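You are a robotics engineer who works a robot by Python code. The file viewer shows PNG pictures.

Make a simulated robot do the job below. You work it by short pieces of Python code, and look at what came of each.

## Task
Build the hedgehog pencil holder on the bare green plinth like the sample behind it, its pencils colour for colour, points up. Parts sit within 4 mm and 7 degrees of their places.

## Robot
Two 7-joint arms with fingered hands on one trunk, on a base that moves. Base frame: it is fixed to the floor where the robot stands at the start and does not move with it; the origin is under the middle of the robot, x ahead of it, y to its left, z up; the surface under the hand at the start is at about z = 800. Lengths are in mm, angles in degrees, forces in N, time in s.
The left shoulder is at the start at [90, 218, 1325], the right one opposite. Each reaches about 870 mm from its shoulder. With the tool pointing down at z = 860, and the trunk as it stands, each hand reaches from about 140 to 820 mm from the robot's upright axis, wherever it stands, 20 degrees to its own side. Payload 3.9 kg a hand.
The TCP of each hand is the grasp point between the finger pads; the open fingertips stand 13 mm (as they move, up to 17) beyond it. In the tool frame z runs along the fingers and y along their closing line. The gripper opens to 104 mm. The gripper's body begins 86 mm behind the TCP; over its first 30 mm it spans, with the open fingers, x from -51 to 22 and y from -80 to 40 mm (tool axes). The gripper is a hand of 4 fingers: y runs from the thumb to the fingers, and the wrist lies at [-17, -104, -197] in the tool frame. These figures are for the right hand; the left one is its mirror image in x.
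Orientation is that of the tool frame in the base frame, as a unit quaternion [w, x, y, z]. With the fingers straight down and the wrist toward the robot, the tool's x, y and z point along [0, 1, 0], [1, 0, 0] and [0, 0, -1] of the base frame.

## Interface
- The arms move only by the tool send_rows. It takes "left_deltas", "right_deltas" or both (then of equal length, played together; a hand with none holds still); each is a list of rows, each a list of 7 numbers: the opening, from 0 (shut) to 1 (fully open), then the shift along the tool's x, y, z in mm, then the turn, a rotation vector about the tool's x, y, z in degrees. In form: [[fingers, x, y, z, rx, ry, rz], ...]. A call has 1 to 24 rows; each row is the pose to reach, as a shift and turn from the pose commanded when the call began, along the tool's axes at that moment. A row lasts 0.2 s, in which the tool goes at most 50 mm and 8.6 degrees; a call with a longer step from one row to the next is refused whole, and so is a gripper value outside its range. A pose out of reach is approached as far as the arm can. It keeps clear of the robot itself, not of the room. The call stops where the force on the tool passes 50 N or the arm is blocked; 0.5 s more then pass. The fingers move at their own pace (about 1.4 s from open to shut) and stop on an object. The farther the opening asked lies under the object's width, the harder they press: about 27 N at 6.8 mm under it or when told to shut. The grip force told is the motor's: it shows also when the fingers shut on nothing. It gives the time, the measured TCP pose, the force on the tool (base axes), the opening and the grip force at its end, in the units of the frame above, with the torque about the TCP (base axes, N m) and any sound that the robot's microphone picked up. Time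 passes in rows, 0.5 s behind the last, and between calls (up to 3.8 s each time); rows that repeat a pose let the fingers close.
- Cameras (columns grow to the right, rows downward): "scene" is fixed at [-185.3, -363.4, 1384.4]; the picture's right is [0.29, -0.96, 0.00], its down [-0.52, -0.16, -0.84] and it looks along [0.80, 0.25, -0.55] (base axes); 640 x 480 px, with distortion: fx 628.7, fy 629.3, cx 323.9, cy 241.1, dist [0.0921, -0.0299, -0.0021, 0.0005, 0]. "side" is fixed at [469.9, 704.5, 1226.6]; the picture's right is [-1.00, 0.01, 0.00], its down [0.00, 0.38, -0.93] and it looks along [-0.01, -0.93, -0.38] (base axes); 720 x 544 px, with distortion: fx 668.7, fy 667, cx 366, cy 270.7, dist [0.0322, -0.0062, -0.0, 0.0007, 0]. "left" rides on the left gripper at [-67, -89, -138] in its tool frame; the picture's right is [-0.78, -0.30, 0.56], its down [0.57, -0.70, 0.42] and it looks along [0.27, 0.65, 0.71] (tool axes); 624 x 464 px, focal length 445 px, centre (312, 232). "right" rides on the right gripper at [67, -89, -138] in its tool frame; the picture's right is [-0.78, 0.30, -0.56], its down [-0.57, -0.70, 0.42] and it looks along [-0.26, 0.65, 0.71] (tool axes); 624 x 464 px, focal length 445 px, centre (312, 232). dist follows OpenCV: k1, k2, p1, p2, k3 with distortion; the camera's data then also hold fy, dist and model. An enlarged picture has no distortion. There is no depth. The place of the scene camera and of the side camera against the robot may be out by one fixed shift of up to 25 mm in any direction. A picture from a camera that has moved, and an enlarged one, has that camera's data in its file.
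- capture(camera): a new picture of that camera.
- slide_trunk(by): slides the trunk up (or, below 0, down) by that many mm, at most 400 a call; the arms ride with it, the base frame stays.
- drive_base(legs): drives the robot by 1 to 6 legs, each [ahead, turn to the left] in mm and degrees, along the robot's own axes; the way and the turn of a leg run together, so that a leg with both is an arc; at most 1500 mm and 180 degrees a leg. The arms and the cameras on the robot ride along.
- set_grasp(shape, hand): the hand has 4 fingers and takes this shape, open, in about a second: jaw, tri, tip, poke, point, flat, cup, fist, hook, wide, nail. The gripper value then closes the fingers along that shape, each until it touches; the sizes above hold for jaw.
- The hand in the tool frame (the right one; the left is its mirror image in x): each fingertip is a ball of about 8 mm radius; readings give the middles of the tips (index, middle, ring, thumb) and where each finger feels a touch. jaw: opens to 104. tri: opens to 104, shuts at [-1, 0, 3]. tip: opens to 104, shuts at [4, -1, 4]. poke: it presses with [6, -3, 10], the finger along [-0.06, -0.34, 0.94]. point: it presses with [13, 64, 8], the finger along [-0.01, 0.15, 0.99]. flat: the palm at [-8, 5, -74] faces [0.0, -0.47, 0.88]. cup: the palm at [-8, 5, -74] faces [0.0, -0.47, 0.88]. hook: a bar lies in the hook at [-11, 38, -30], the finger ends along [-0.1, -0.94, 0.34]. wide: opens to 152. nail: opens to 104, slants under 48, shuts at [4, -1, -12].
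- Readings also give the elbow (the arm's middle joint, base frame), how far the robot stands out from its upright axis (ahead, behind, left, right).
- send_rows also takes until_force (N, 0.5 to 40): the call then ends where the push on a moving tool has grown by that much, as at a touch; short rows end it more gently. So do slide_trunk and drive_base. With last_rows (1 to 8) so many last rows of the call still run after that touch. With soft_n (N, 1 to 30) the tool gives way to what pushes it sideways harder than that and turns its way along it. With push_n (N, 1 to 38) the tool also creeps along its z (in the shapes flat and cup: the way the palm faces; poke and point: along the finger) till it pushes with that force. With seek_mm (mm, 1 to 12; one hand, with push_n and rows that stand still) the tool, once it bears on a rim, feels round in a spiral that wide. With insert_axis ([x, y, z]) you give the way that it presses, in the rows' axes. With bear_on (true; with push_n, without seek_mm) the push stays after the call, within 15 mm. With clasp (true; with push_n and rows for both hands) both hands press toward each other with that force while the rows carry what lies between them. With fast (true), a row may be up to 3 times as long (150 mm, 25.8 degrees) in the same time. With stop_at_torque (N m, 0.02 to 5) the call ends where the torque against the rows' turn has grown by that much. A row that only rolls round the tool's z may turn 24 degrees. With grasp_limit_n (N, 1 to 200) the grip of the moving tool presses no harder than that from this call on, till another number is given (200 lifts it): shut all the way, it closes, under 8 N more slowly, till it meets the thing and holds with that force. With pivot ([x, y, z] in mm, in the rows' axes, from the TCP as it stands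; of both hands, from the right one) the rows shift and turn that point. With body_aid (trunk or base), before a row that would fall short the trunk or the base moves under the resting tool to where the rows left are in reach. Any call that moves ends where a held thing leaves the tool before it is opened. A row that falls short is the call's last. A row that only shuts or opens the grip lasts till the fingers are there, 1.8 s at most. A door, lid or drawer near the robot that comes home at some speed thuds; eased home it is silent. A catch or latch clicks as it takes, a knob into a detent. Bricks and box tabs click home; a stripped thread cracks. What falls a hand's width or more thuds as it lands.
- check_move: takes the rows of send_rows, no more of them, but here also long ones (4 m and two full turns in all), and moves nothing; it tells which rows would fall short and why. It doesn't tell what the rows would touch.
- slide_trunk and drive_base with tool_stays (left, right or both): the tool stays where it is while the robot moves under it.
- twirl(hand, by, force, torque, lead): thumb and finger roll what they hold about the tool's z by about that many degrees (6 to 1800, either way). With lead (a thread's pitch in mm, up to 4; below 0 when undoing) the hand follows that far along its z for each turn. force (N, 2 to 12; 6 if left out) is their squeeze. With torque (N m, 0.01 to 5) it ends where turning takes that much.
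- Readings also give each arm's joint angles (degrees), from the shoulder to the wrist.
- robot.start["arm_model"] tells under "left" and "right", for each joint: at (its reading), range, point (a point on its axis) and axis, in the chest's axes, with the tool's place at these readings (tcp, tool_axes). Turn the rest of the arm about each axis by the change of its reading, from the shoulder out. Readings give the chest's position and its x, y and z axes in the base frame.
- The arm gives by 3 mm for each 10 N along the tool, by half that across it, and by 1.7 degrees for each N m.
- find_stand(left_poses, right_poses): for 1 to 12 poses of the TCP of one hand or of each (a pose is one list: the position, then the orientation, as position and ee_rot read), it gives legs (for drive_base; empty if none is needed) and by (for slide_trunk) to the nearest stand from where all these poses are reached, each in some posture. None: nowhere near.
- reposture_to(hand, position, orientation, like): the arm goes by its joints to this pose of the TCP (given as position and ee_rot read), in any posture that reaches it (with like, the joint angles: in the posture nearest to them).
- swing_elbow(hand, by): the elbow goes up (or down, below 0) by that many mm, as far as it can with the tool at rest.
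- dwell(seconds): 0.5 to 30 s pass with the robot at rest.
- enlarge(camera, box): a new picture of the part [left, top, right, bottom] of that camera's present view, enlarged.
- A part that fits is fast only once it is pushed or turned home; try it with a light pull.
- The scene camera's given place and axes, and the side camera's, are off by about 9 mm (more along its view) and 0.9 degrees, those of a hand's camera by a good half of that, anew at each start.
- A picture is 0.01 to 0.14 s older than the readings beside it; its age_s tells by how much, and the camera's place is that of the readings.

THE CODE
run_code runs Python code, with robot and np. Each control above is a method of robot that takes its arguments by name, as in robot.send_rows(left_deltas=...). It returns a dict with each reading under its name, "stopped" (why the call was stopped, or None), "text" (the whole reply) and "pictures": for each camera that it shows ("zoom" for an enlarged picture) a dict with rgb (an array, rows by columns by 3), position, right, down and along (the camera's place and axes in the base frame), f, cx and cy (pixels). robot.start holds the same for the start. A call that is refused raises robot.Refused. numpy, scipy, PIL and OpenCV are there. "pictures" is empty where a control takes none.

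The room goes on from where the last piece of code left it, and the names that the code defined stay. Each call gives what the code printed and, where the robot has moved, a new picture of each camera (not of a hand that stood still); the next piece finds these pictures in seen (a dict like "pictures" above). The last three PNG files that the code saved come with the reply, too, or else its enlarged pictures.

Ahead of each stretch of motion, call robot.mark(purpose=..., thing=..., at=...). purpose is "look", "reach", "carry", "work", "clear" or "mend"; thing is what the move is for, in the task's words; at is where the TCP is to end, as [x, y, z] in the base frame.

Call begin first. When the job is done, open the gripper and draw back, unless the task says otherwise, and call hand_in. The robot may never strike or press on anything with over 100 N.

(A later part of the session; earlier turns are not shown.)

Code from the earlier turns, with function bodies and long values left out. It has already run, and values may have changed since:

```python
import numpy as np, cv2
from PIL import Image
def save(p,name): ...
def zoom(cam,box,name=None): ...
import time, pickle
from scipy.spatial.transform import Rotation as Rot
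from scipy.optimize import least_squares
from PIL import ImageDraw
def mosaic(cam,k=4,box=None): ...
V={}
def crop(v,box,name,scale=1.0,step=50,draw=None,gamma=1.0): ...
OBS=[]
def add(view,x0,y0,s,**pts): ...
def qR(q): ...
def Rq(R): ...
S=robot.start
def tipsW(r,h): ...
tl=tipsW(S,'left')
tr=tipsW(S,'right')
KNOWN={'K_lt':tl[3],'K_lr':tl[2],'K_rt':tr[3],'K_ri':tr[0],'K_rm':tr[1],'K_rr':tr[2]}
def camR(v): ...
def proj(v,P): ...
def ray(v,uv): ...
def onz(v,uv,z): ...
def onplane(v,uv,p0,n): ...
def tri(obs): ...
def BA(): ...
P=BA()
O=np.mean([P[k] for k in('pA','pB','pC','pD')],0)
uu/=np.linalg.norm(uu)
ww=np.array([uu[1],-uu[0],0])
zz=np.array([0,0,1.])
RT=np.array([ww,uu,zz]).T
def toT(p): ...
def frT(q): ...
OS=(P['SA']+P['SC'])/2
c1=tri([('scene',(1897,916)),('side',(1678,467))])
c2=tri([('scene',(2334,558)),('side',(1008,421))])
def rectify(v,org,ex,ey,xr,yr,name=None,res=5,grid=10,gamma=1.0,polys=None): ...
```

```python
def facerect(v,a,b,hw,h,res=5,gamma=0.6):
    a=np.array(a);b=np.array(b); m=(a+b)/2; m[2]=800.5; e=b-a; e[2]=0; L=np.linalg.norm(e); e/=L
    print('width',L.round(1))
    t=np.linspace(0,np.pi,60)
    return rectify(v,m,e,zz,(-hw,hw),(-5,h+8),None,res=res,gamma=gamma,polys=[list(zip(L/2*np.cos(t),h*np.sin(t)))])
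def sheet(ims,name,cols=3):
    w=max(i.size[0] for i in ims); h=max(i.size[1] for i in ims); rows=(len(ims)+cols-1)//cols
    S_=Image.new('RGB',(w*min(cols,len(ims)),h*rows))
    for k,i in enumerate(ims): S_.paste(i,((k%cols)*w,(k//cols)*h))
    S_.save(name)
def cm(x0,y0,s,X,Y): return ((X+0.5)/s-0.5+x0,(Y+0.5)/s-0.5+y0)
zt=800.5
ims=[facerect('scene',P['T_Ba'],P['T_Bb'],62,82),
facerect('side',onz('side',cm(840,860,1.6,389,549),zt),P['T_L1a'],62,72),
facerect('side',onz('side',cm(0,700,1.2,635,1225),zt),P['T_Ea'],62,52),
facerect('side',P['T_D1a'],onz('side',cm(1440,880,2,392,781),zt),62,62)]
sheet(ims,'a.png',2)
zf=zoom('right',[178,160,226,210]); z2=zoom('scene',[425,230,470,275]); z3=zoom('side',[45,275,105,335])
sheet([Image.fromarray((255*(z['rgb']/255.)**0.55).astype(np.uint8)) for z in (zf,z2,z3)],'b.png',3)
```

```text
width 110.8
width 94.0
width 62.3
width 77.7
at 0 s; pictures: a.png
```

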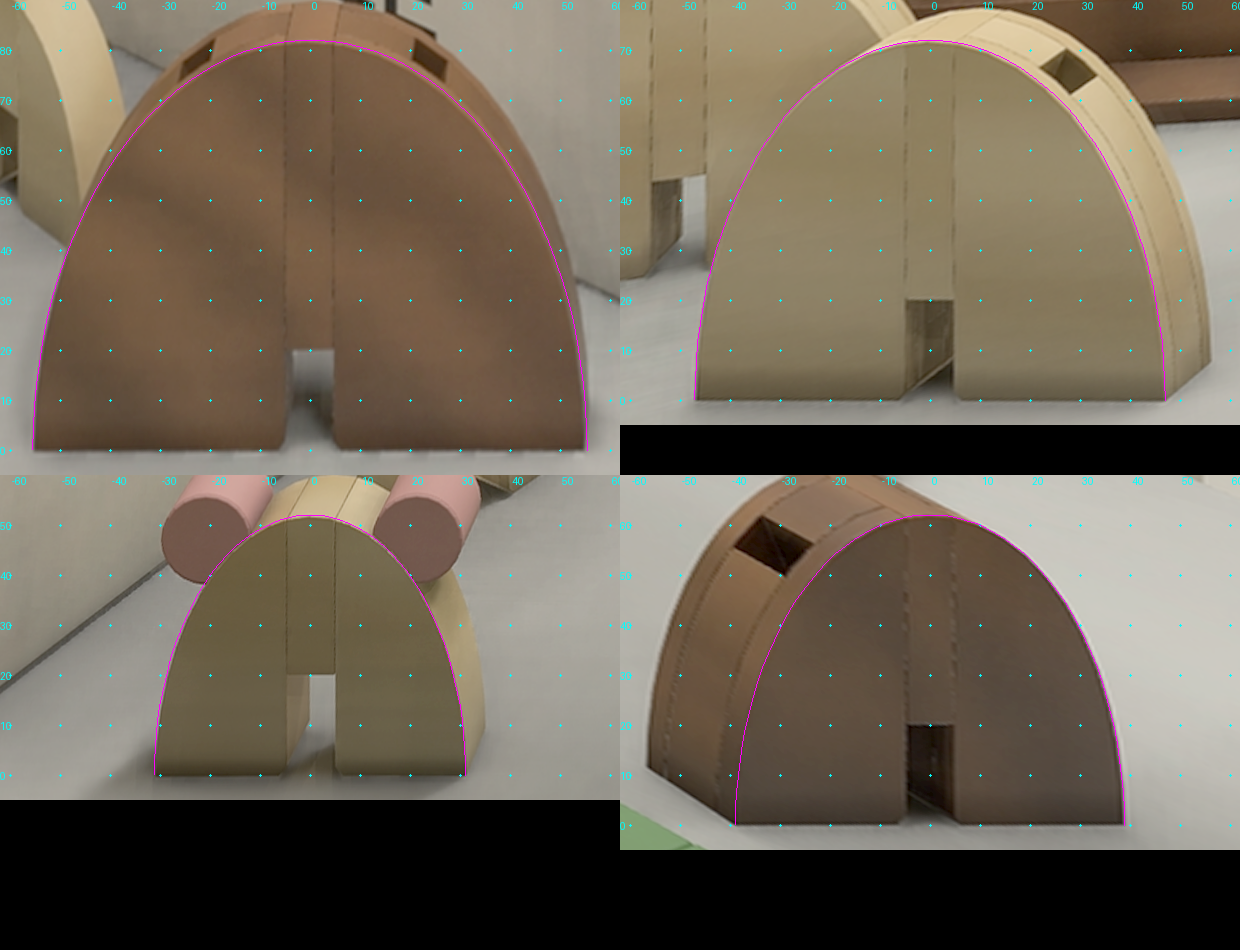

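View /workdir/runs/start0/b.png

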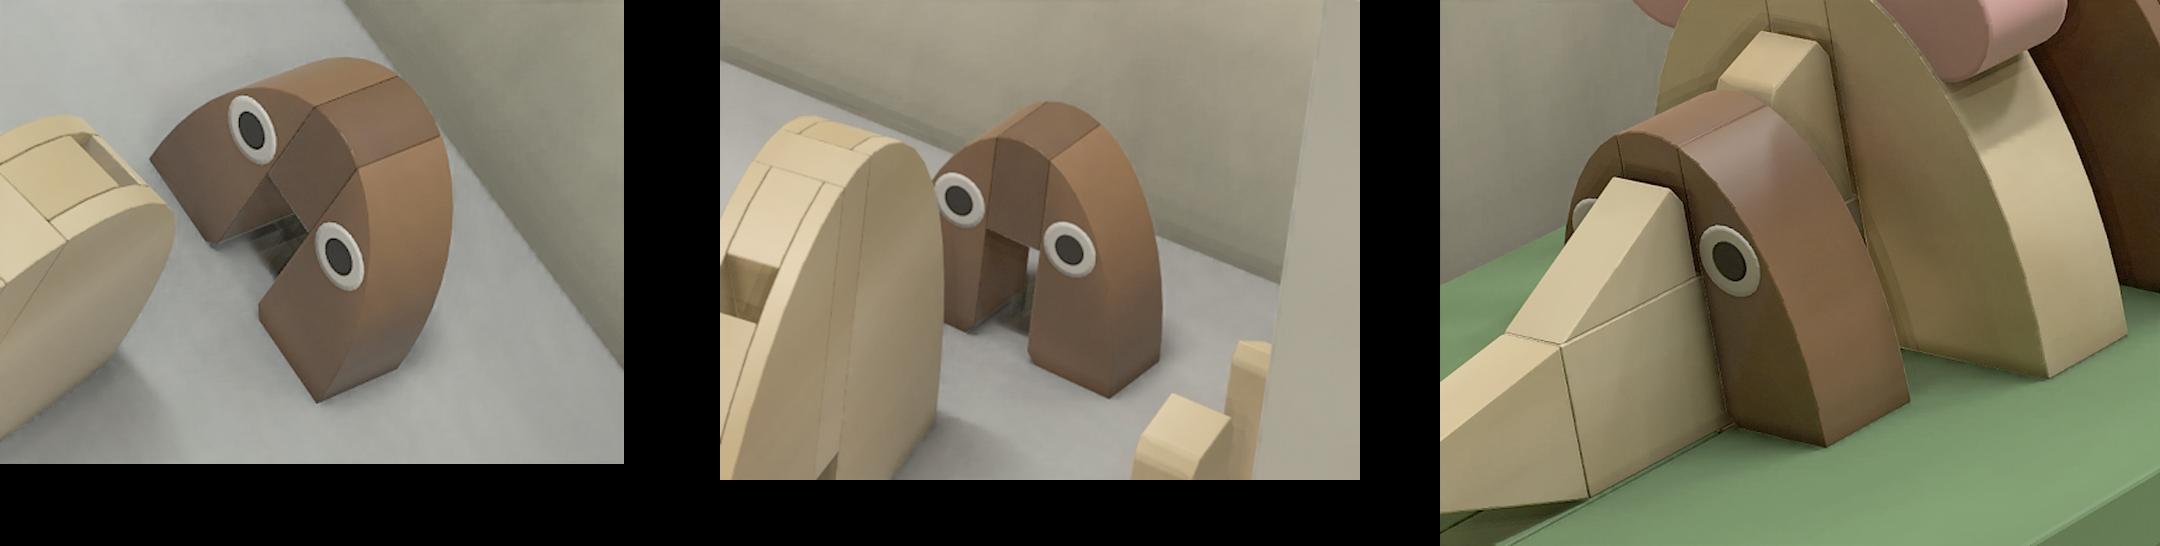

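```python
src=r'''
from scipy.ndimage import map_coordinates
def Rz(a): return Rot.from_euler('z',a,degrees=True).as_matrix()
def Rx(a): return Rot.from_euler('x',a,degrees=True).as_matrix()
def Ry(a): return Rot.from_euler('y',a,degrees=True).as_matrix()
def RV(v): return Rot.from_rotvec(np.radians(np.asarray(v,float))).as_matrix()
def rv(R): return np.degrees(Rot.from_matrix(R).as_rotvec())
class Prism:
    def __init__(s,poly,ax,lo,hi):
        s.poly=np.array(poly,float); s.ax=ax; s.lo=lo; s.hi=hi
        s.mn=s.poly.min(0)-1; sz=((s.poly.max(0)+1-s.mn)*4).astype(int)+1
        m=np.zeros((sz[1],sz[0]),np.uint8); cv2.fillPoly(m,[np.round((s.poly-s.mn)*4*16).astype(np.int32)],1,shift=4)
        s.mask=cv2.erode(m,np.ones((3,3),np.uint8))>0
    def inside(s,Q):
        a=np.round((Q[...,s.ax[0]]-s.mn[0])*4).astype(int); b=np.round((Q[...,s.ax[1]]-s.mn[1])*4).astype(int); c=Q[...,s.ax[2]]
        ok=(a>=0)&(b>=0)&(a<s.mask.shape[1])&(b<s.mask.shape[0])&(c>s.lo+0.15)&(c<s.hi-0.15)
        out=np.zeros(ok.shape,bool); out[ok]=s.mask[b[ok],a[ok]]; return out
    def to3(s,p,c):
        q=np.zeros(3); q[s.ax[0]]=p[0]; q[s.ax[1]]=p[1]; q[s.ax[2]]=c; return q
    def segs(s,eye):
        n=len(s.poly); out=[]; e2=np.array([eye[s.ax[0]],eye[s.ax[1]]])
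        cr=lambda a,b:a[0]*b[1]-a[1]*b[0]
        for i in range(n):
            a,b,z=s.poly[i],s.poly[(i+1)%n],s.poly[i-1]
            for c in (s.lo,s.hi): out.append((s.to3(a,c),s.to3(b,c)))
            d1=(a-z)/np.linalg.norm(a-z); d2=(b-a)/np.linalg.norm(b-a)
            if d1@d2<0.5 or cr(d1,e2-a)*cr(d2,e2-a)<0: out.append((s.to3(a,s.lo),s.to3(a,s.hi)))
        return out
class Pencil:
    # axis z, origin at the butt
    def __init__(s,L=90,r=3.75,cone=16): s.L=L; s.r=r; s.cone=cone
    def rad(s,z): return np.minimum(s.r,0.45+(s.L-z)/s.cone*(s.r-0.45))
    def inside(s,Q): return (Q[...,2]>0.2)&(Q[...,2]<s.L)&(np.hypot(Q[...,0],Q[...,1])<s.rad(Q[...,2])-0.2)
    def segs(s,eye):
        a0=np.arctan2(eye[1],eye[0]); out=[]; zc=s.L-s.cone
        pt=lambda a,z,r:np.array([r*np.cos(a),r*np.sin(a),z])
        for a in (a0+np.pi/2,a0-np.pi/2):
            out.append((pt(a,0,s.r),pt(a,zc,s.r))); out.append((pt(a,zc,s.r),pt(a,s.L,0.45)))
        for z in (0,zc):
            for a in np.arange(0,2*np.pi,np.pi/8): out.append((pt(a,z,s.r),pt(a+np.pi/8,z,s.r)))
        return out
class Ball:
    def __init__(s,c,r): s.c=np.array(c,float); s.r=r
    def inside(s,Q): return np.linalg.norm(Q-s.c,axis=-1)<s.r-0.3
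    def segs(s,eye):
        d=eye-s.c; d/=np.linalg.norm(d); a=np.cross(d,[0.3,0.1,1]); a/=np.linalg.norm(a); b=np.cross(d,a)
        p=[s.c+s.r*(a*np.cos(t)+b*np.sin(t)) for t in np.linspace(0,2*np.pi,25)]
        return list(zip(p[:-1],p[1:]))
class Caps:
    def __init__(s,a,b,r): s.a=np.array(a,float); s.b=np.array(b,float); s.r=r
    def inside(s,Q):
        d=s.b-s.a; t=np.clip((Q-s.a)@d/(d@d),0,1); return np.linalg.norm(Q-s.a-t[...,None]*d,axis=-1)<s.r
    def segs(s,eye): return []
class Obj:
    def __init__(s,parts,p,R,lines=(),rad=170): s.parts=parts; s.p=np.array(p,float); s.R=np.array(R,float); s.lines=list(lines); s.rad=rad
    def W(s,Q): return np.asarray(Q,float)@s.R.T+s.p
    def L(s,Pw): return (np.asarray(Pw,float)-s.p)@s.R
    def inside(s,Pw):
        Q=s.L(Pw); o=np.zeros(Q.shape[:-1],bool); near=np.abs(Q).max(-1)<s.rad
        if near.any():
            Qn=Q[near]; on=np.zeros(len(Qn),bool)
            for pt in s.parts: on|=pt.inside(Qn)
            o[near]=on
        return o
    def samples(s,v,occ=(),ds=1.5,zmin=None):
        eye=s.L(v['p']); Q=[];T=[]
        for a,b in [g for pt in s.parts for g in pt.segs(eye)]+s.lines:
            L=np.linalg.norm(b-a); n=max(1,int(L/ds))
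            for t in (np.arange(n)+0.5)/n: Q.append(a+(b-a)*t); T.append((b-a)/L)
        Q=np.array(Q);T=np.array(T); Pw=s.W(Q); d=v['p']-Pw; d/=np.linalg.norm(d,axis=1)[:,None]
        ts=np.r_[np.arange(0.5,10,0.7),np.arange(10,60,1.5),np.arange(60,260,3.)]
        X=Pw[:,None]+d[:,None]*ts[None,:,None]
        hid=s.inside(X).any(1)
        for o in occ:
            if o is not s: hid|=o.inside(X).any(1)
        uv=proj(v,Pw); H,W_=v['rgb'].shape[:2]
        hid|=(uv[:,0]<8)|(uv[:,1]<8)|(uv[:,0]>W_-8)|(uv[:,1]>H-8)|(((Pw-v['p'])@v['R'][:,2])<20)
        return Q[~hid],T[~hid]
def box(x0,x1,y0,y1,z0,z1): return Prism([(x0,y0),(x1,y0),(x1,y1),(x0,y1)],(0,1,2),z0,z1)
HOLE={}
def slice_obj(a,b,p,R,ears=False,hole=None):
    t=np.linspace(0,np.pi,49); poly=list(zip(a*np.cos(t),b*np.sin(t)))+[(-6.3,0),(-4.8,1.5),(-4.8,20.2),(4.8,20.2),(4.8,1.5),(6.3,0)]
    parts=[Prism(poly,(0,2,1),-7,7)]; lines=[]
    if ears:
        t=np.linspace(0,2*np.pi,25)[:-1]
        for sx in(-1,1): parts.append(Prism(list(zip(sx*21.3+8.7*np.cos(t),47+8.7*np.sin(t))),(0,2,1),-6.8,6.8))
    if hole:
        for sx in(-1,1):
            c=[np.array([sx*x,y,b*np.sqrt(1-(x/a)**2)+0.05]) for x,y in[(hole[0],-4),(hole[1],-4),(hole[1],4),(hole[0],4)]]
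            lines+=[(c[i],c[(i+1)%4]) for i in range(4)]
    o=Obj(parts,p,R,lines,rad=90); o.a=a;o.b=b; return o
def smooth(v):
    if 'sm' not in v: v['sm']=cv2.GaussianBlur(np.sqrt(v['rgb'].astype(np.float32)+8),(0,0),v.get('sig',1.1))
    return v['sm']
def find_edges(v,uv,nrm,Rr):
    ds=np.arange(-Rr,Rr+0.01,0.5); X=(uv[:,None]+nrm[:,None]*ds[None,:,None]).astype(np.float32)
    tn=np.stack([-nrm[:,1],nrm[:,0]],1)[:,None].astype(np.float32); sm=smooth(v)
    prof=sum(cv2.remap(sm,(X+k*tn)[...,0].copy(),(X+k*tn)[...,1].copy(),cv2.INTER_LINEAR) for k in(-1.5,0,1.5))/3
    g=np.zeros(prof.shape[:2]); g[:,1:-1]=np.linalg.norm(prof[:,2:]-prof[:,:-2],axis=2)
    pk=np.zeros_like(g); pk[:,2:-2]=g[:,2:-2]*((g[:,2:-2]>=g[:,1:-3])&(g[:,2:-2]>=g[:,3:-1]))
    sc=np.sqrt(pk)*np.exp(-0.5*(ds/(0.8*Rr))**2); i=np.clip(sc.argmax(1),1,len(ds)-2); k=np.arange(len(i))
    a,b,c=g[k,i-1],g[k,i],g[k,i+1]; off=np.clip(0.5*(a-c)/np.minimum(a-2*b+c,-1e-6),-1,1)
    return ds[i]+0.5*off, np.clip((pk[k,i]-0.06)/0.3,0,1)
def matches(o,v,occ,Rr,cache=None):
    Q,T=cache if cache is not None else o.samples(v,occ)
    if len(Q)==0: return None
    uv=proj(v,o.W(Q)); t=proj(v,o.W(Q+0.5*T))-uv; ln=np.linalg.norm(t,axis=1); t/=ln[:,None]; n=np.stack([-t[:,1],t[:,0]],1)
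    d,w=find_edges(v,uv,n,Rr); w=w*np.clip(ln/np.median(ln),0,1)
    return Q,uv+n*d[:,None],n,w
def fit(o,views,occ=(),dof=(0,1,2,3,4,5),Rs=(12,8,6,4,3,3),prior=None,c=None,verbose=True,B=None):
    views=[V[v] if isinstance(v,str) else v for v in views]; dof=list(dof); B=np.eye(3) if B is None else B
    c=np.zeros(3) if c is None else np.array(c,float); p00,R00=o.W(c),o.R.copy()
    for it,Rr in enumerate(Rs):
        if it%2==0: ch=[o.samples(v,occ) for v in views]
        M=[matches(o,v,occ,Rr,k) for v,k in zip(views,ch)]; c0,R0=o.W(c),o.R.copy()
        def st(x):
            y=np.zeros(6); y[dof]=x; o.R=RV(B@y[3:])@R0; o.p=c0+B@y[:3]-o.R@c
        def res(x):
            st(x); r=[(((proj(v,o.W(m[0]))-m[1])*m[2]).sum(1))*np.sqrt(m[3]) for v,m in zip(views,M) if m is not None]
            pr=prior if prior is not None else (10,10)
            r.append((o.W(c)-p00)/pr[0]); r.append(rv(o.R@R00.T)/pr[1])
            return np.concatenate(r)
        s=least_squares(res,np.zeros(len(dof)),loss='cauchy',f_scale=max(0.6,Rr/5),diff_step=None,x_scale=1.0); st(s.x)
    info=[]
    for v,m in zip(views,M):
        if m is None: info.append('-'); continue
        e=np.abs(((proj(v,o.W(m[0]))-m[1])*m[2]).sum(1)); info.append('%d/%d'%(((e<1.0)&(m[3]>0.2)).sum(),len(e)))
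    if verbose: print('fit inliers',info)
    return info
def overlay(v,objs,occ=(),size=600,pad=25,boxx=None,gamma=0.7,pts=None):
    if isinstance(v,str): v=V[v]
    objs=list(objs); UV=[proj(v,o.W(q)) for o in objs for q in [o.samples(v,list(occ)+objs,ds=1.0)[0]] if len(q)]
    UV=np.concatenate(UV) if UV else np.zeros((0,2))
    if boxx is None:
        if len(UV)==0: return Image.new('RGB',(10,10))
        boxx=np.r_[UV.min(0)-pad,UV.max(0)+pad]
    x0,y0,x1,y1=[int(b) for b in boxx]; s=size/max(x1-x0,y1-y0)
    im=Image.fromarray(v['rgb']).crop((x0,y0,x1,y1)).resize((int((x1-x0)*s),int((y1-y0)*s)),Image.BICUBIC)
    im=Image.fromarray((255*(np.array(im)/255.)**gamma).astype(np.uint8)); d=ImageDraw.Draw(im)
    sx,sy=im.size[0]/(x1-x0),im.size[1]/(y1-y0)
    for p in UV: d.point((round((p[0]-x0+0.5)*sx-0.5),round((p[1]-y0+0.5)*sy-0.5)),fill=(0,255,255))
    if pts is not None:
        for p in proj(v,np.array(pts)):
            X,Y=(p[0]-x0+0.5)*sx-0.5,(p[1]-y0+0.5)*sy-0.5; d.line([(X-4,Y),(X+4,Y)],fill=(255,0,255)); d.line([(X,Y-4),(X,Y+4)],fill=(255,0,255))
    d.text((2,2),'%s %d,%d x%.3f'%(v.get('cam',''),x0,y0,s),fill=(255,255,0))
    return im
def yaw(R): return np.degrees(np.arctan2(R[1,0],R[0,0]))
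'''
open('lib1.py','w').write(src); exec(src)
def from_corners(a,b,side):
    a=np.array(a);b=np.array(b); e=b-a; e[2]=0; e/=np.linalg.norm(e); R=np.array([e,np.cross(zz,e),zz]).T
    m=(a+b)/2+side*7*R[:,1]; m[2]=zt; return m,R
def from_end(a,b,hw):   # a,b: near end corners (left,right seen from outside)
    a=np.array(a);b=np.array(b); y=a-b; y[2]=0; y/=np.linalg.norm(y); x=np.cross(y,zz); m=(a+b)/2+hw*x; m[2]=zt; return m,np.array([x,y,zz]).T
OB={}
OB['G']=slice_obj(55,82,*from_corners(P['T_Ba'],P['T_Bb'],1))
OB['L1']=slice_obj(47,72,*from_corners(P['T_L1b'],P['T_L1c'],1))
OB['L2']=slice_obj(47,72,*from_corners(P['T_L2b'],onz('scene',cm(1300,850,1.6,723,360),zt),1))
OB['D1']=slice_obj(39,62,*from_corners(P['T_D1a'],onz('side',cm(1440,880,2,392,781),zt),1))
OB['D2']=slice_obj(39,62,*from_end(P['T_D2a'],P['T_D2b'],39))
OB['E']=slice_obj(31,52,*from_corners(P['T_Ea'],onz('side',cm(0,700,1.2,635,1225),zt),-1),ears=True)
ta=onz('scene',cm(880,380,1.6,160,867),zt); print('tail w',np.linalg.norm(ta-P['T_Ta']))
OB['T']=slice_obj(np.linalg.norm(ta-P['T_Ta'])/2,46,*from_corners(ta,P['T_Ta'],1))
fa=onz('r0',(740,711),zt); print('face w',np.linalg.norm(fa-P['T_Fa']))
OB['F']=slice_obj(np.linalg.norm(fa-P['T_Fa'])/2,38,*from_corners(fa,P['T_Fa'],1))
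prof=[(100.3,0),(123,9.5),(123,14.5),(100.3,20),(80.8,32),(79.5,30),(79.5,20)]
tops=[(35.5,38.3,41.2,39.5),(43.5,45.7,48,46),(50,52.3,55,52.5),(57,59.5,62,59.5),(60,61.7,57,55),(50,51.5,47,45),(40,42,37.5,35),(29.5,31,26,24)]
for i,tp in enumerate(tops):
    f0=64.5-25*i; w_=10 if i<7 else 10.8
    prof+=[(f0,20),(f0,tp[0]),(f0-(2 if i<4 else 1.4),tp[1]),(f0-w_+(1.4 if i<4 else 1.7),tp[2]),(f0-w_,tp[3])]+([(f0-w_,20)] if i<7 else [])
prof+=[(-121.3,0),(-99.5,0),(-99.5,-10),(-70.5,-10),(-70.5,0),(20.5,0),(20.5,-10),(79.5,-10),(79.5,0)]
def spine_obj(p,R): return Obj([Prism(prof,(1,2,0),-4.25,4.25),Ball((0,127,12.3),7)],p,R)
OB['S']=spine_obj(frT([195.3,-354.3,0]),RT@Rz(90))
rect=lambda x0,x1,y0,y1,z:[(np.array(a,float),np.array(b,float)) for a,b in zip([(x0,y0,z),(x1,y0,z),(x1,y1,z),(x0,y1,z)],[(x1,y0,z),(x1,y1,z),(x0,y1,z),(x0,y0,z)])]
OB['PL']=Obj([box(-60,60,-130,130,-16,0)],O,RT,rect(-4.75,4.75,20,80,0.05)+rect(-4.75,4.75,-100,-70,0.05))
OB['SPL']=Obj([box(-60,60,-130,130,-16,0)],OS,RT)
OB['CR']=Obj([box(-30,30,-110,110,-16,-11),box(-9.5,-4.75,-100,90,-11,5),box(4.75,9.5,-100,90,-11,5)],frT([195,-354.3,0]),RT@Rz(90))
OB['SH']=Obj([box(53,355,-900,-437.3,-816,234.7)],O,RT,rad=1000)
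V4=['scene','side','r0','l0']
t=time.time()
for k in ['G','L1','L2','D1','D2','E','T','F','S','PL']:
    o=OB[k]; inf=fit(o,V4,OB.values(),dof=(0,1,2,5),verbose=False); print(k,inf,toT(o.p),round(yaw(RT.T@o.R),2))
print(time.time()-t)
sheet([overlay(v,[OB[k]],OB.values(),420) for k,v in [('L2','r0'),('D2','r0'),('D2','scene'),('T','side'),('F','r0'),('E','l0'),('L1','r0'),('G','l0')]],'a.png',4)
sheet([overlay(v,[OB['S']],OB.values(),900) for v in ('side','r0')],'b.png',2)
```

```text
tail w 57.4615942437734
face w 39.45107688964466
G ['331/360', '255/309', '52/88', '158/264'] [155.35 -80.58 -15.65] -53.55
L1 ['285/291', '269/293', '221/238', '-'] [ 157.4  -220.14  -15.75] -8.08
L2 ['280/285', '181/201', '273/292', '-'] [ 241.17 -278.44  -15.9 ] 9.13
D1 ['181/226', '217/223', '-', '-'] [  12.8  -210.77  -15.5 ] -105.46
D2 ['196/218', '71/188', '149/174', '-'] [ 268.73 -189.67  -15.88] 39.26
E ['253/284', '238/292', '-', '222/277'] [146.9  101.29 -15.58] 23.93
T ['130/143', '121/129', '-', '144/176'] [174.99  22.25 -15.65] -98.08
F ['120/147', '54/57', '138/162', '-'] [ 318.81 -275.53  -16.09] -93.1
S ['343/499', '614/778', '516/845', '-'] [ 195.29 -355.04   -0.19] 89.38
PL ['878/933', '678/933', '-', '-'] [-0.04  0.3   0.2 ] 0.07
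11.075888872146606
at 0 s; pictures: a.png, b.png
```

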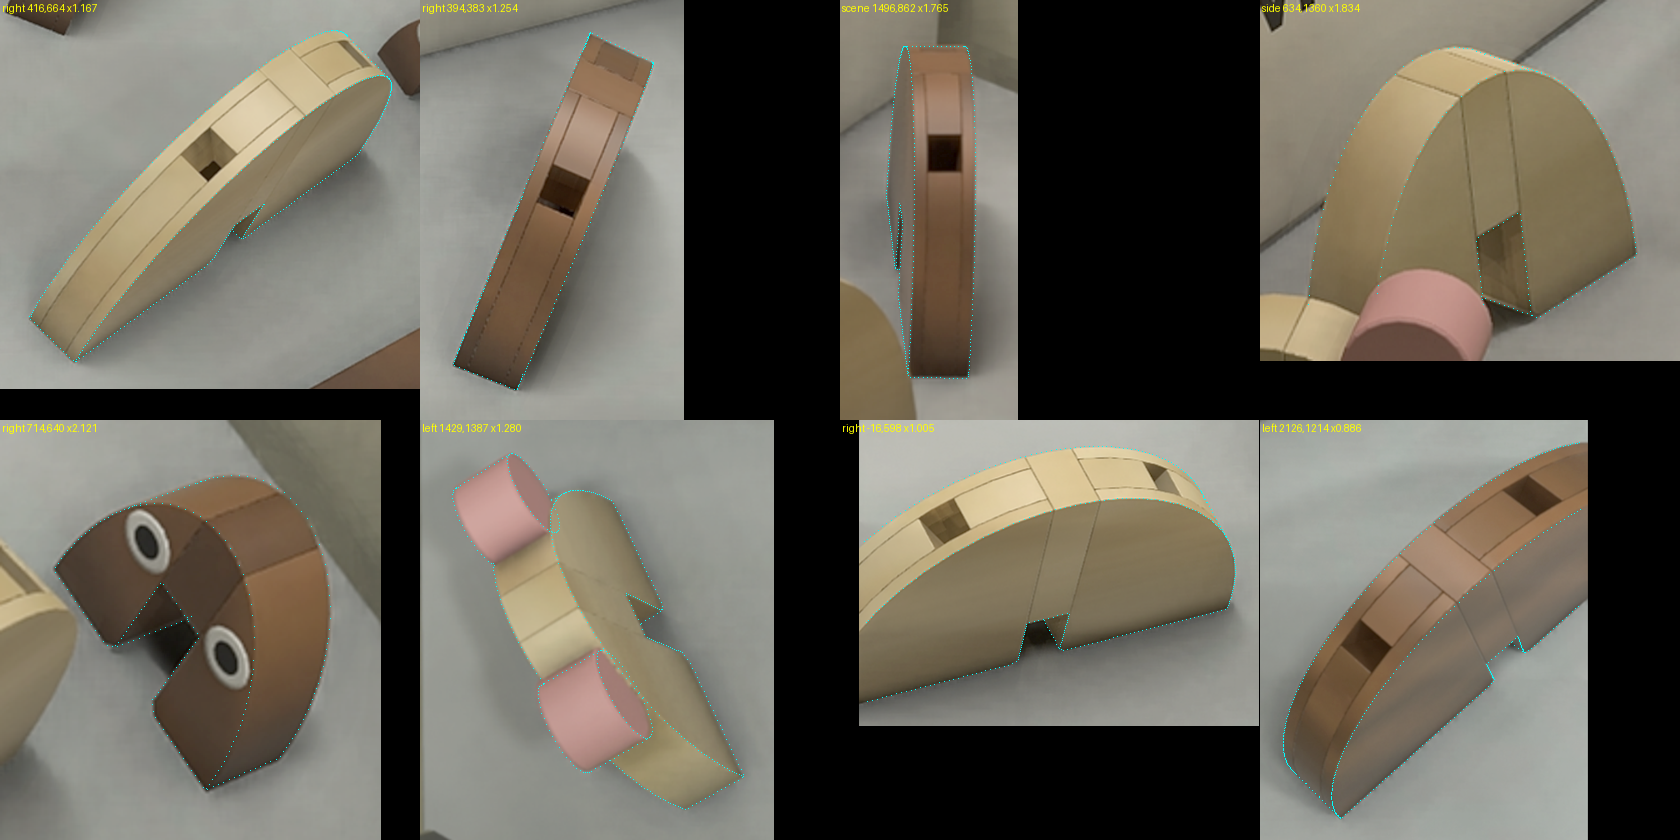

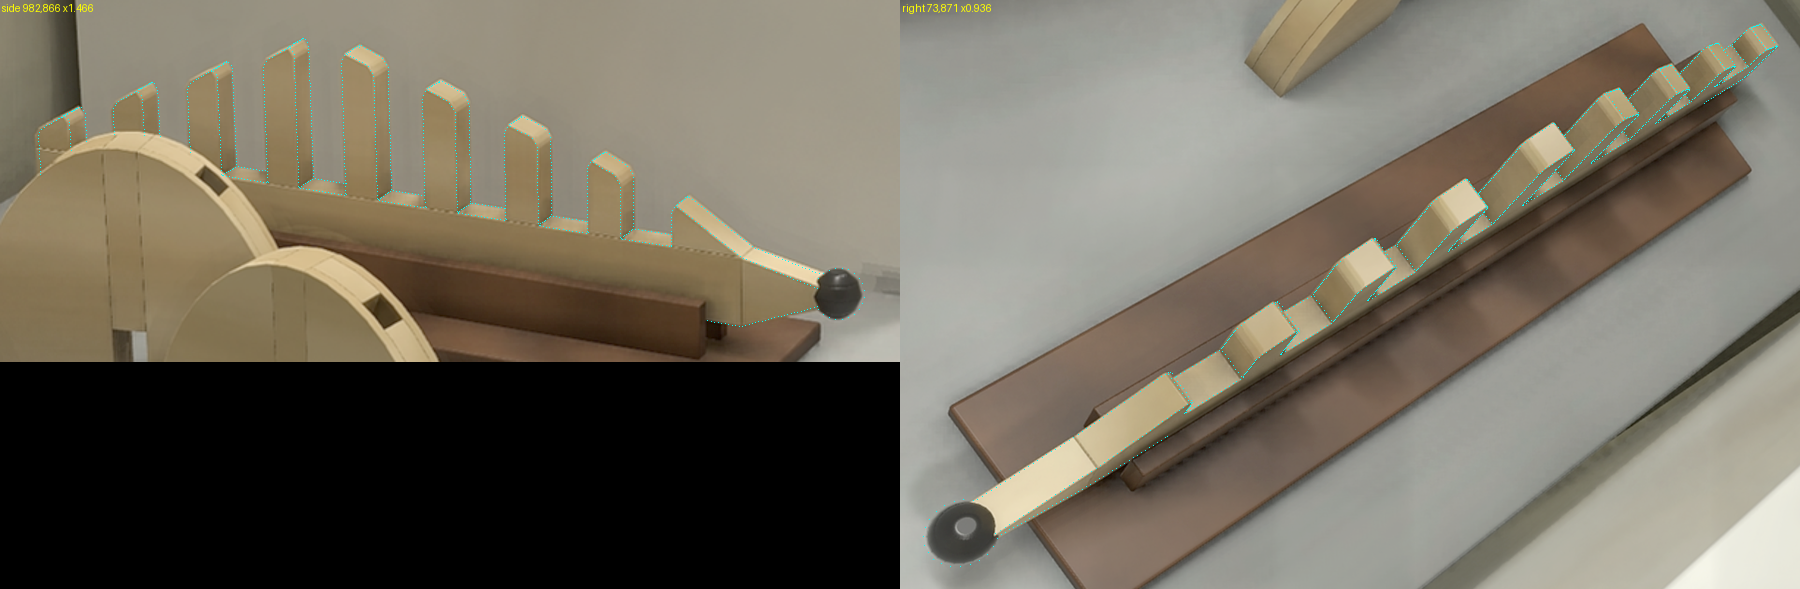

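```python
for n in ['L1h1','L1h2','L1h3','L1h4']: print(n,OB['L1'].L(P[n]))
for n in ['L2h1','L2h2','L2h3','L2h4']: print(n,OB['L2'].L(P[n]))
for n in ['D2h1','D2h2','D2h3','D2h4']: print(n,OB['D2'].L(P[n]))
AB=[(OB['F'].a,38),(31,52),(39,62),(47,72),(55,82),(47,72),(39,62),(OB['T'].a,46)]
UG=[72-25*i for i in range(8)]
SM={}
for i,(a,b) in enumerate(AB): SM['s%d'%i]=slice_obj(a,b,OS+uu*UG[i],RT,ears=(i==1))
SM['sp']=spine_obj(OS,RT)
for k in list(SM):
    o=SM[k]; inf=fit(o,V4,list(SM.values())+list(OB.values()),dof=(0,1,2,5),verbose=False,Rs=(5,4,3,3)); print(k,inf,(o.p-OS)@RT,round(yaw(RT.T@o.R),2))
def axisR(d):
    d=np.array(d,float); d/=np.linalg.norm(d); y=np.cross(d,ww); y/=np.linalg.norm(y); return np.array([np.cross(y,d),y,d]).T
for n in ['nr','ny','ng','nb','np_','fr','fy','fg','fb','fp']:
    sx=-1 if n[0]=='n' else 1; d=sx*ww*np.sin(np.radians(22))+zz*np.cos(np.radians(22))
    o=Obj([Pencil(85,3.6,15)],P[n]-85*d,axisR(d),rad=100); SM[n]=o
for n in ['nr','ny','ng','nb','np_','fr','fy','fg','fb','fp']:
    o=SM[n]; inf=fit(o,V4,SM.values(),dof=(0,1,2,3,4),c=(0,0,85),verbose=False,B=o.R,prior=(1,10))
    d=o.R[:,2]@RT; print(n,inf,(o.W([0,0,85])-OS)@RT,np.degrees(np.arctan2(d[0],d[2])).round(1),np.degrees(np.arcsin(d[1])).round(1))
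sheet([overlay(v,SM.values(),[],900) for v in ('side','l0')],'a.png',2)
rectify('side',OS+uu*22,-ww,zz,(-60,60),(40,115),'b.png',res=10,gamma=0.6)
```

```text
L1h1 [-19.99   3.57  65.37]
L1h2 [-19.58  -3.92  65.19]
L1h3 [-25.46  -3.62  60.01]
L1h4 [-25.98   3.45  59.63]
L2h1 [-19.78   3.44  65.71]
L2h2 [-20.59  -4.35  65.95]
L2h3 [-26.19  -3.68  59.8 ]
L2h4 [-25.17   4.23  59.66]
D2h1 [-20.09   3.96  54.6 ]
D2h2 [-17.54  -3.62  53.12]
D2h3 [-25.17  -4.08  47.6 ]
D2h4 [-27.27   3.72  48.88]
s0 ['37/49', '93/111', '-', '83/96'] [ 0.05 72.36  0.75] 0.22
s1 ['137/171', '169/224', '-', '148/203'] [ 0.16 47.24  0.89] -0.12
s2 ['89/104', '126/131', '-', '118/150'] [ 0.11 22.25  0.85] -0.06
s3 ['124/139', '153/176', '-', '184/206'] [ 0.12 -2.81  0.92] -0.02
s4 ['180/197', '163/189', '-', '182/271'] [  0.08 -27.8    0.87] 0.09
s5 ['158/181', '106/117', '-', '207/255'] [  0.1  -52.85   0.88] 0.05
s6 ['137/147', '81/91', '14/39', '137/201'] [  0.18 -77.88   0.79] 0.08
s7 ['117/137', '22/38', '65/103', '110/130'] [   0.34 -102.97    0.7 ] 0.02
sp ['108/190', '106/167', '24/78', '177/441'] [0.18 0.23 0.98] 0.15
nr ['56/95', '80/94', '-', '74/96'] [-47.47  22.26 109.9 ] -23.8 0.1
ny ['57/92', '70/92', '-', '74/95'] [-47.45  -2.72 119.87] -23.8 0.2
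ng ['65/90', '86/90', '-', '68/93'] [-47.5  -27.85 129.91] -23.9 0.1
nb ['71/92', '74/92', '-', '73/98'] [-47.47 -52.79 119.98] -23.7 0.2
np_ ['69/95', '83/94', '-', '70/101'] [-47.47 -77.9  109.94] -23.7 0.1
fr ['71/73', '81/90', '-', '52/94'] [ 48.1   22.17 109.43] 24.5 -0.4
fy ['72/78', '86/89', '-', '50/91'] [ 48.04  -2.86 119.52] 24.3 -0.2
fg ['83/88', '83/88', '-', '53/89'] [ 48.01 -27.88 129.69] 24.1 -0.2
fb ['80/89', '71/76', '-', '57/92'] [ 47.94 -52.79 119.68] 23.9 0.2
fp ['72/90', '59/64', '-', '65/94'] [ 47.84 -77.7  109.7 ] 23.8 0.4
at 0 s; pictures: a.png, b.png
```

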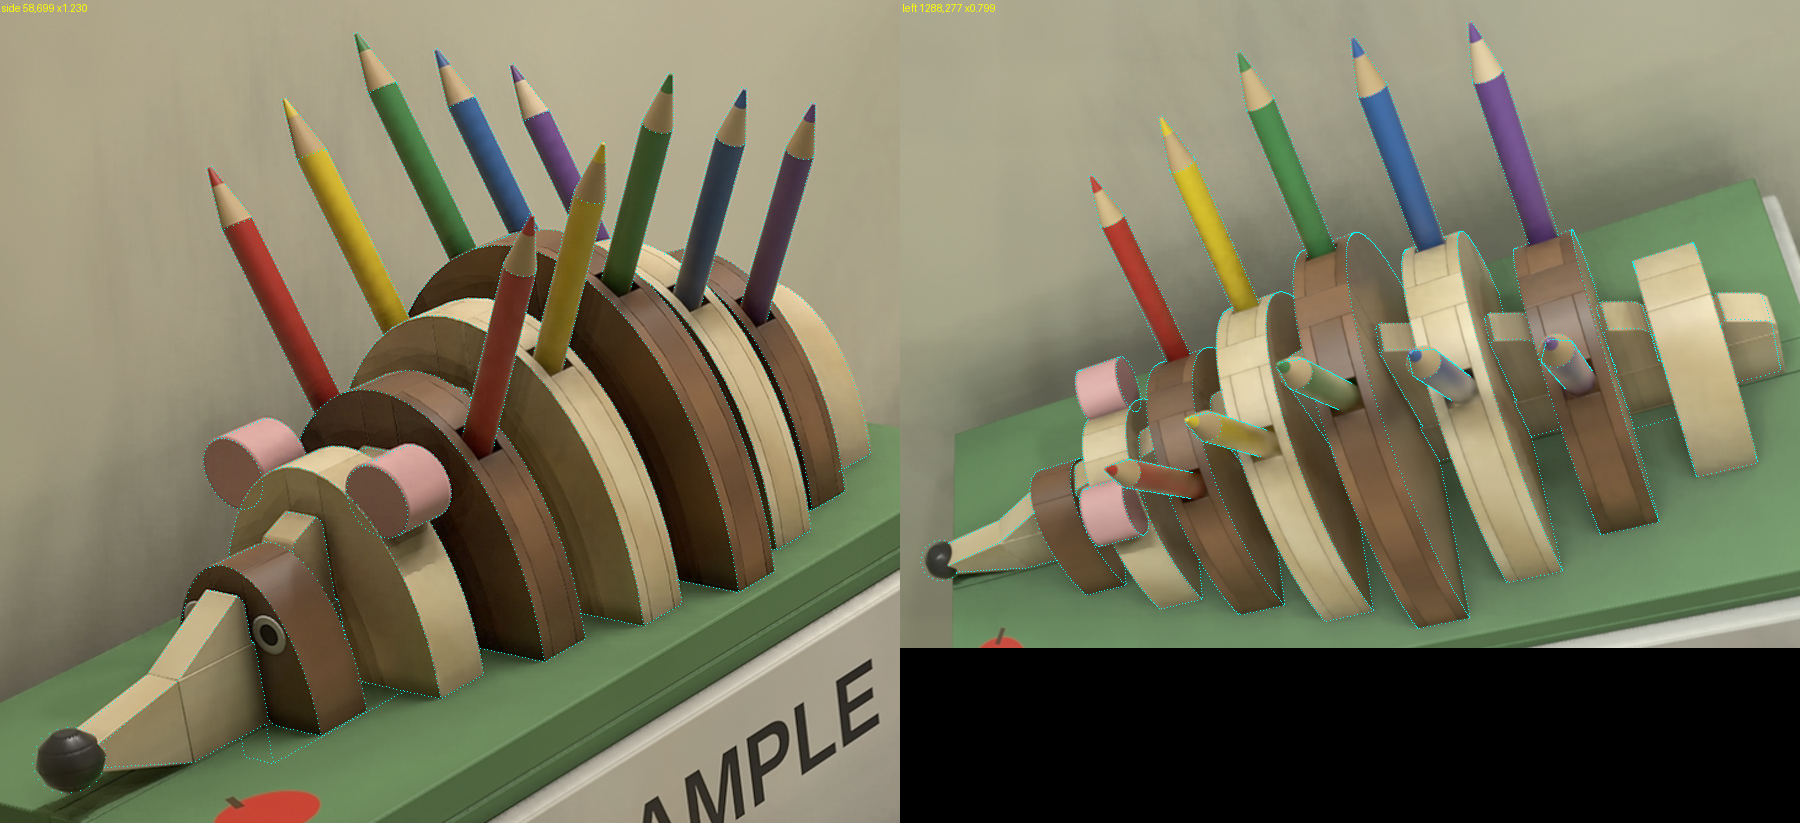

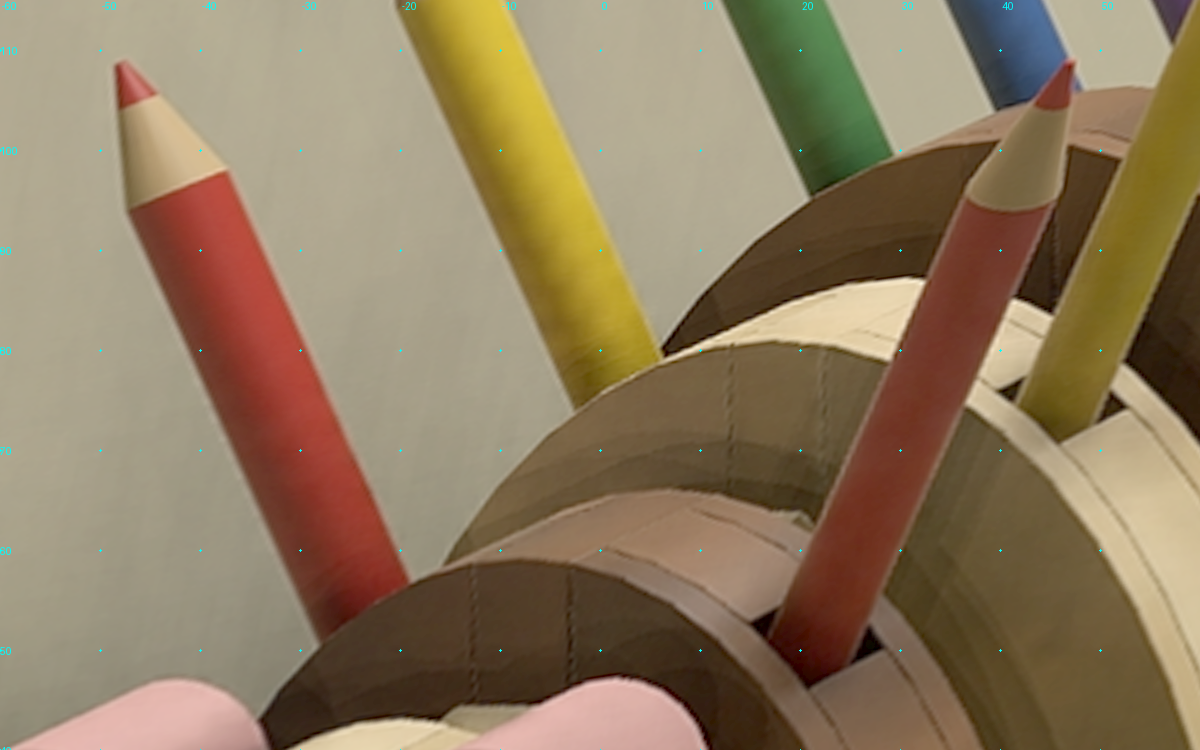

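```python
src2=r'''
AM=robot.start['arm_model']
def toolR(psi,tx=0,ty=0):
    y=np.array([np.cos(np.radians(psi)),np.sin(np.radians(psi)),0]); z=np.array([0,0,-1.]); return np.array([np.cross(y,z),y,z]).T@Rx(tx)@Ry(ty)
def rod(a,t):
    K=np.array([[0,-a[2],a[1]],[a[2],0,-a[0]],[-a[1],a[0],0]]); return np.eye(3)+np.sin(t)*K+(1-np.cos(t))*K@K
def FK(h,q,chest=(-0.7,-0.5,1309.7),CR=np.eye(3)):
    m=AM[h]; R=CR.copy(); t=np.array(chest,float); pts=[];axs=[]
    for i in range(7):
        a=np.array(m['axis'][i]); a/=np.linalg.norm(a); p=np.array(m['point'][i])
        pts.append(R@p+t); axs.append(R@a)
        Ri=rod(a,np.radians(q[i]-m['at'][i])); t=t+R@(p-Ri@p); R=R@Ri
    return R@np.array(m['tcp'])+t, R@np.array(m['tool_axes']).T, np.array(pts), np.array(axs)
def IK(h,p,R,q0,chest=(-0.7,-0.5,1309.7),CR=np.eye(3),it=80,center=0.0):
    lim=np.array(AM[h]['range']); q=np.array(q0,float); mid=lim.mean(1); hr=(lim[:,1]-lim[:,0])/2
    for k in range(it):
        pp,RR,pts,axs=FK(h,q,chest,CR); e=np.r_[(p-pp)/300,Rot.from_matrix(R@RR.T).as_rotvec()]
        if np.abs(e).max()<3e-4 and (center==0 or k>it*0.6): break
        J=np.r_[np.cross(axs,pp-pts).T/300,axs.T]; free=np.ones(7)
        for _ in range(2):
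            Jf=J*free; Ji=Jf.T@np.linalg.inv(Jf@Jf.T+1e-3*np.eye(6)); dq=Ji@e
            if center and k<it*0.6: dq+=free*((np.eye(7)-Ji@Jf)@(-center*((q-mid)/hr)**5))
            hit=((q<=lim[:,0]+1e-6)&(dq<0))|((q>=lim[:,1]-1e-6)&(dq>0))
            if not hit.any(): break
            free[hit]=0
        dq=np.degrees(dq); dq*=min(1,15/max(1e-9,np.abs(dq).max())); q=np.clip(q+dq,lim[:,0],lim[:,1])
    pp,RR,pts,axs=FK(h,q,chest,CR)
    return q,np.linalg.norm(p-pp)+5*np.linalg.norm(rv(R@RR.T)),pts
def margin(h,q):
    lim=np.array(AM[h]['range']); return np.minimum(q-lim[:,0],lim[:,1]-q).min()
def IKall(h,p,R,n=25,**kw):
    lim=np.array(AM[h]['range']); rs=np.random.RandomState(0); out=[]
    for i in range(n):
        q,e,pts=IK(h,p,R,rs.uniform(lim[:,0],lim[:,1]),center=0.3,**kw)
        if e<2 and all(np.abs(q-o[0]).max()>25 for o in out): out.append((q,pts))
    return sorted(out,key=lambda o:-margin(h,o[0]))
'''
open('lib2.py','w').write(src2); exec(src2)
pk=frT([200,-355,50]); pl=frT([0,-5,50])
for h in('left','right'):
    for nm,p,psi in [('pick',pk,-112.8),('place',pl,157.2)]:
        print(h,nm,robot.find_stand(**{h+'_poses':[list(p)+Rq(toolR(psi))]})['text'])
        for q,pts in IKall(h,p,toolR(psi))[:4]: print('   ',q.round(0),round(margin(h,q)),'elbow',pts[3].round(0),'wrist',pts[5].round(0))
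```

```text
left pick legs: [[0.0, -90.0], [150.0, 0.0], [0.0, 60.0]]
by: -200.0
left place legs: [[75.0, 0.0], [0.0, -15.0]]
by: 0.0
    [  72.    7. -101.   22.  -71.   99.    3.] 16 elbow [ 353.  171. 1212.] wrist [ 613.    5. 1063.]
    [  71.   12.  -87.   50.  100. -100. -152.] 15 elbow [ 358.  194. 1217.] wrist [ 613.    5. 1063.]
    [ 89. -23. 137.  46.  57.  91. -24.] 0 elbow [ 323.   61. 1255.] wrist [ 613.    5. 1062.]
right pick legs: [[0.0, 15.0]]
by: -100.0
    [  71.   44. -102.   52. -100.   84.  -40.] 31 elbow [ 344. -346. 1265.] wrist [ 597. -236. 1063.]
    [ 37. -10.  28.  53. -56. -95. 108.] 13 elbow [ 263. -164. 1094.] wrist [ 597. -236. 1063.]
    [ 37. -14.  43.  74. 113.  94. -95.] 9 elbow [ 256. -153. 1092.] wrist [ 597. -236. 1063.]
    [ 48. -19.  57.  52. -80. -85. 104.] 4 elbow [ 279. -125. 1123.] wrist [ 597. -236. 1063.]
right place legs: [[0.0, 63.4], [167.7, 0.0], [0.0, -63.4]]
by: -100.0
at 0 s; pictures: scene, side
```

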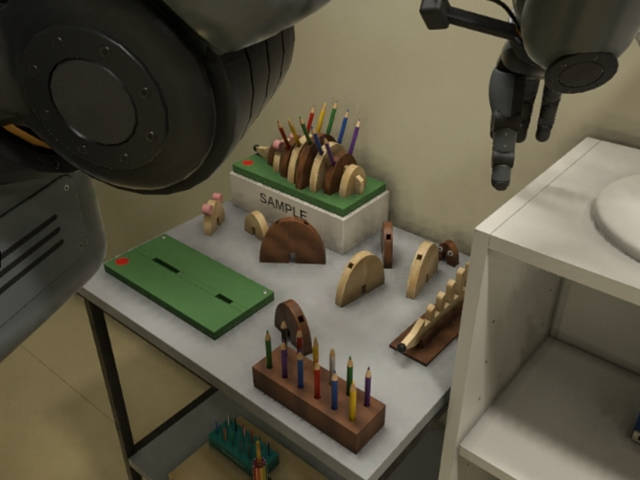

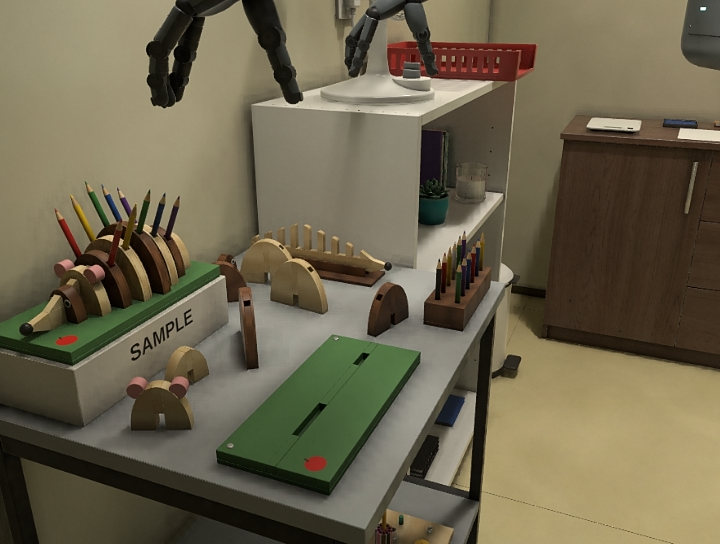

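```python
def TR(psiT,tx=0,ty=0): return toolR(psiT-22.8,tx,ty)
for ty in (-30,-15,0,15,30):
    for h in('right','left'):
        r=robot.find_stand(**{h+'_poses':[list(pk)+Rq(TR(-90,0,ty)),list(pl)+Rq(TR(-180,0,ty)),list(pl+[0,0,60])+Rq(TR(-180,0,ty))]})
        print(ty,h,r['text'].replace('\n',' '))
def chestof(x,y,hd,dz=0): return dict(chest=(x,y,1309.7+dz),CR=Rz(hd))
def track(h,q0,poses,**kw):
    q=q0; mm=1e9; qs=[]
    for p,R in poses:
        q,e,pts=IK(h,p,R,q,center=0.3,it=30,**kw)
        if e>2: return -1,qs
        mm=min(mm,margin(h,q)); qs.append((q,pts))
    return mm,qs
for base in [(0,0,0,0),(0,0,0,-100),(75,150,0,-100),(75,150,-22.8,-100),(100,200,-22.8,-100),(100,100,0,-100),(60,100,15,-100),(130,250,-22.8,-100)]:
    for ty in(-20,0,20):
        kw=chestof(*base); best=(-1,None)
        poses=[(pk+(pl-pk)*s+zz*80*np.sin(np.pi*s),TR(-90-90*s,0,ty)) for s in np.linspace(0,1,7)]
        for q,pts in IKall('right',*poses[-1],n=10,**kw):
            m,qs=track('right',q,poses[::-1],**kw)
            if m>best[0]: best=(m,qs)
        print(base,toT([base[0],base[1],0])[:2].round(0),ty,round(best[0]),*([] if best[0]<0 else [best[1][-1][0].round(0),best[1][0][0].round(0)]))
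```

```text
-30 right legs: [[0.0, 30.0]] by: -200.0
-30 left legs: [[0.0, -90.0], [300.0, 0.0], [0.0, 30.0]] by: -100.0
-15 right legs: [[0.0, 45.0], [106.1, 0.0], [0.0, -45.0]] by: -100.0
-15 left legs: [[0.0, -60.0]] by: -200.0
0 right legs: [[0.0, 63.4], [167.7, 0.0], [0.0, -63.4]] by: -100.0
0 left legs: [[0.0, -90.0], [150.0, 0.0], [0.0, 60.0]] by: -200.0
15 right legs: [[0.0, 63.4], [167.7, 0.0], [0.0, -48.4]] by: -100.0
15 left legs: [[75.0, 0.0], [0.0, -30.0]] by: -100.0
30 right legs: [[0.0, 63.4], [167.7, 0.0], [0.0, -48.4]] by: -200.0
30 left legs: [[75.0, 0.0], [0.0, -15.0]] by: -200.0
(0, 0, 0, 0) [-459. -264.] -20 7 [ 67.  24. -97.   9. -95.  96. -74.] [ 59.  13. -73.  34. -66.  78.  35.]
(0, 0, 0, 0) [-459. -264.] 0 -1
(0, 0, 0, 0) [-459. -264.] 20 -1
(0, 0, 0, -100) [-459. -264.] -20 5 [  80.   43. -106.   40.  -85.  101.  -64.] [ 67.  25. -77.  54. -58.  78.  46.]
(0, 0, 0, -100) [-459. -264.] 0 10 [  83.   54. -105.   66.  -96.   90.  -39.] [ 79.  10. -94.  31. -48.  91.  52.]
(0, 0, 0, -100) [-459. -264.] 20 -1
(75, 150, 0, -100) [-447.  -97.] -20 9 [  75.   67. -103.   57.  -93.   95.  -70.] [ 55.  56. -73.  87. -61.  76.  45.]
(75, 150, 0, -100) [-447.  -97.] 0 14 [  73.   79.  -98.   80. -106.   85.  -47.] [ 73.  48. -92.  78. -56.  81.  58.]
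(75, 150, 0, -100) [-447.  -97.] 20 14 [  71.   85.  -97.   96. -122.   79.  -23.] [  79.   34. -101.   64.  -54.   93.   67.]
(75, 150, -22.8, -100) [-447.  -97.] -20 -1
(75, 150, -22.8, -100) [-447.  -97.] 0 11 [  85.   39. -104.   53. -101.   85.  -56.] [ 83.   9. -98.  46. -51.  91.  46.]
(75, 150, -22.8, -100) [-447.  -97.] 20 4 [  86.   47. -106.   74. -115.   77.  -30.] [  82.  -17. -109.    7.  -54.  111.   45.]
(100, 200, -22.8, -100) [-444.  -41.] -20 5 [  79.   25. -100.   14. -100.   95.  -91.] [ 75.  32. -93.  70. -50.  79.  33.]
(100, 200, -22.8, -100) [-444.  -41.] 0 13 [  83.   46. -103.   56. -104.   83.  -59.] [ 82.  21. -99.  60. -53.  88.  46.]
(100, 200, -22.8, -100) [-444.  -41.] 20 12 [  84.   55. -104.   76. -118.   74.  -33.] [  85.    5. -106.   42.  -54.  102.   54.]
(100, 100, 0, -100) [-405. -133.] -20 11 [  77.   70. -105.   70.  -92.   96.  -60.] [ 64.  54. -86.  92. -55.  65.  49.]
(100, 100, 0, -100) [-405. -133.] 0 16 [  75.   80. -100.   90. -105.   88.  -38.] [ 73.  43. -92.  81. -57.  77.  64.]
(100, 100, 0, -100) [-405. -133.] 20 15 [  74.   84. -100.  104. -122.   84.  -15.] [  80.   29. -100.   66.  -53.   90.   73.]
(60, 100, 15, -100) [-442. -149.] -20 10 [ 64.  88. -96.  71. -92.  94. -62.] [ 55.  73. -81.  97. -51.  63.  45.]
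(60, 100, 15, -100) [-442. -149.] 0 14 [  59.   97.  -89.   91. -104.   84.  -41.] [ 65.  62. -87.  87. -56.  76.  63.]
(60, 100, 15, -100) [-442. -149.] 20 13 [  55.  102.  -88.  105. -121.   79.  -16.] [ 73.  49. -97.  73. -54.  89.  73.]
(130, 250, -22.8, -100) [-436.   17.] -20 7 [  78.   34. -101.   22. -100.   92.  -92.] [ 72.  42. -92.  78. -52.  80.  31.]
(130, 250, -22.8, -100) [-436.   17.] 0 14 [  81.   53. -101.   58. -106.   80.  -63.] [ 81.  32. -98.  71. -56.  87.  46.]
(130, 250, -22.8, -100) [-436.   17.] 20 14 [  80.   63. -102.   78. -121.   71.  -37.] [  86.   18. -106.   58.  -55.   97.   56.]
at 0 s; pictures: scene, side
```

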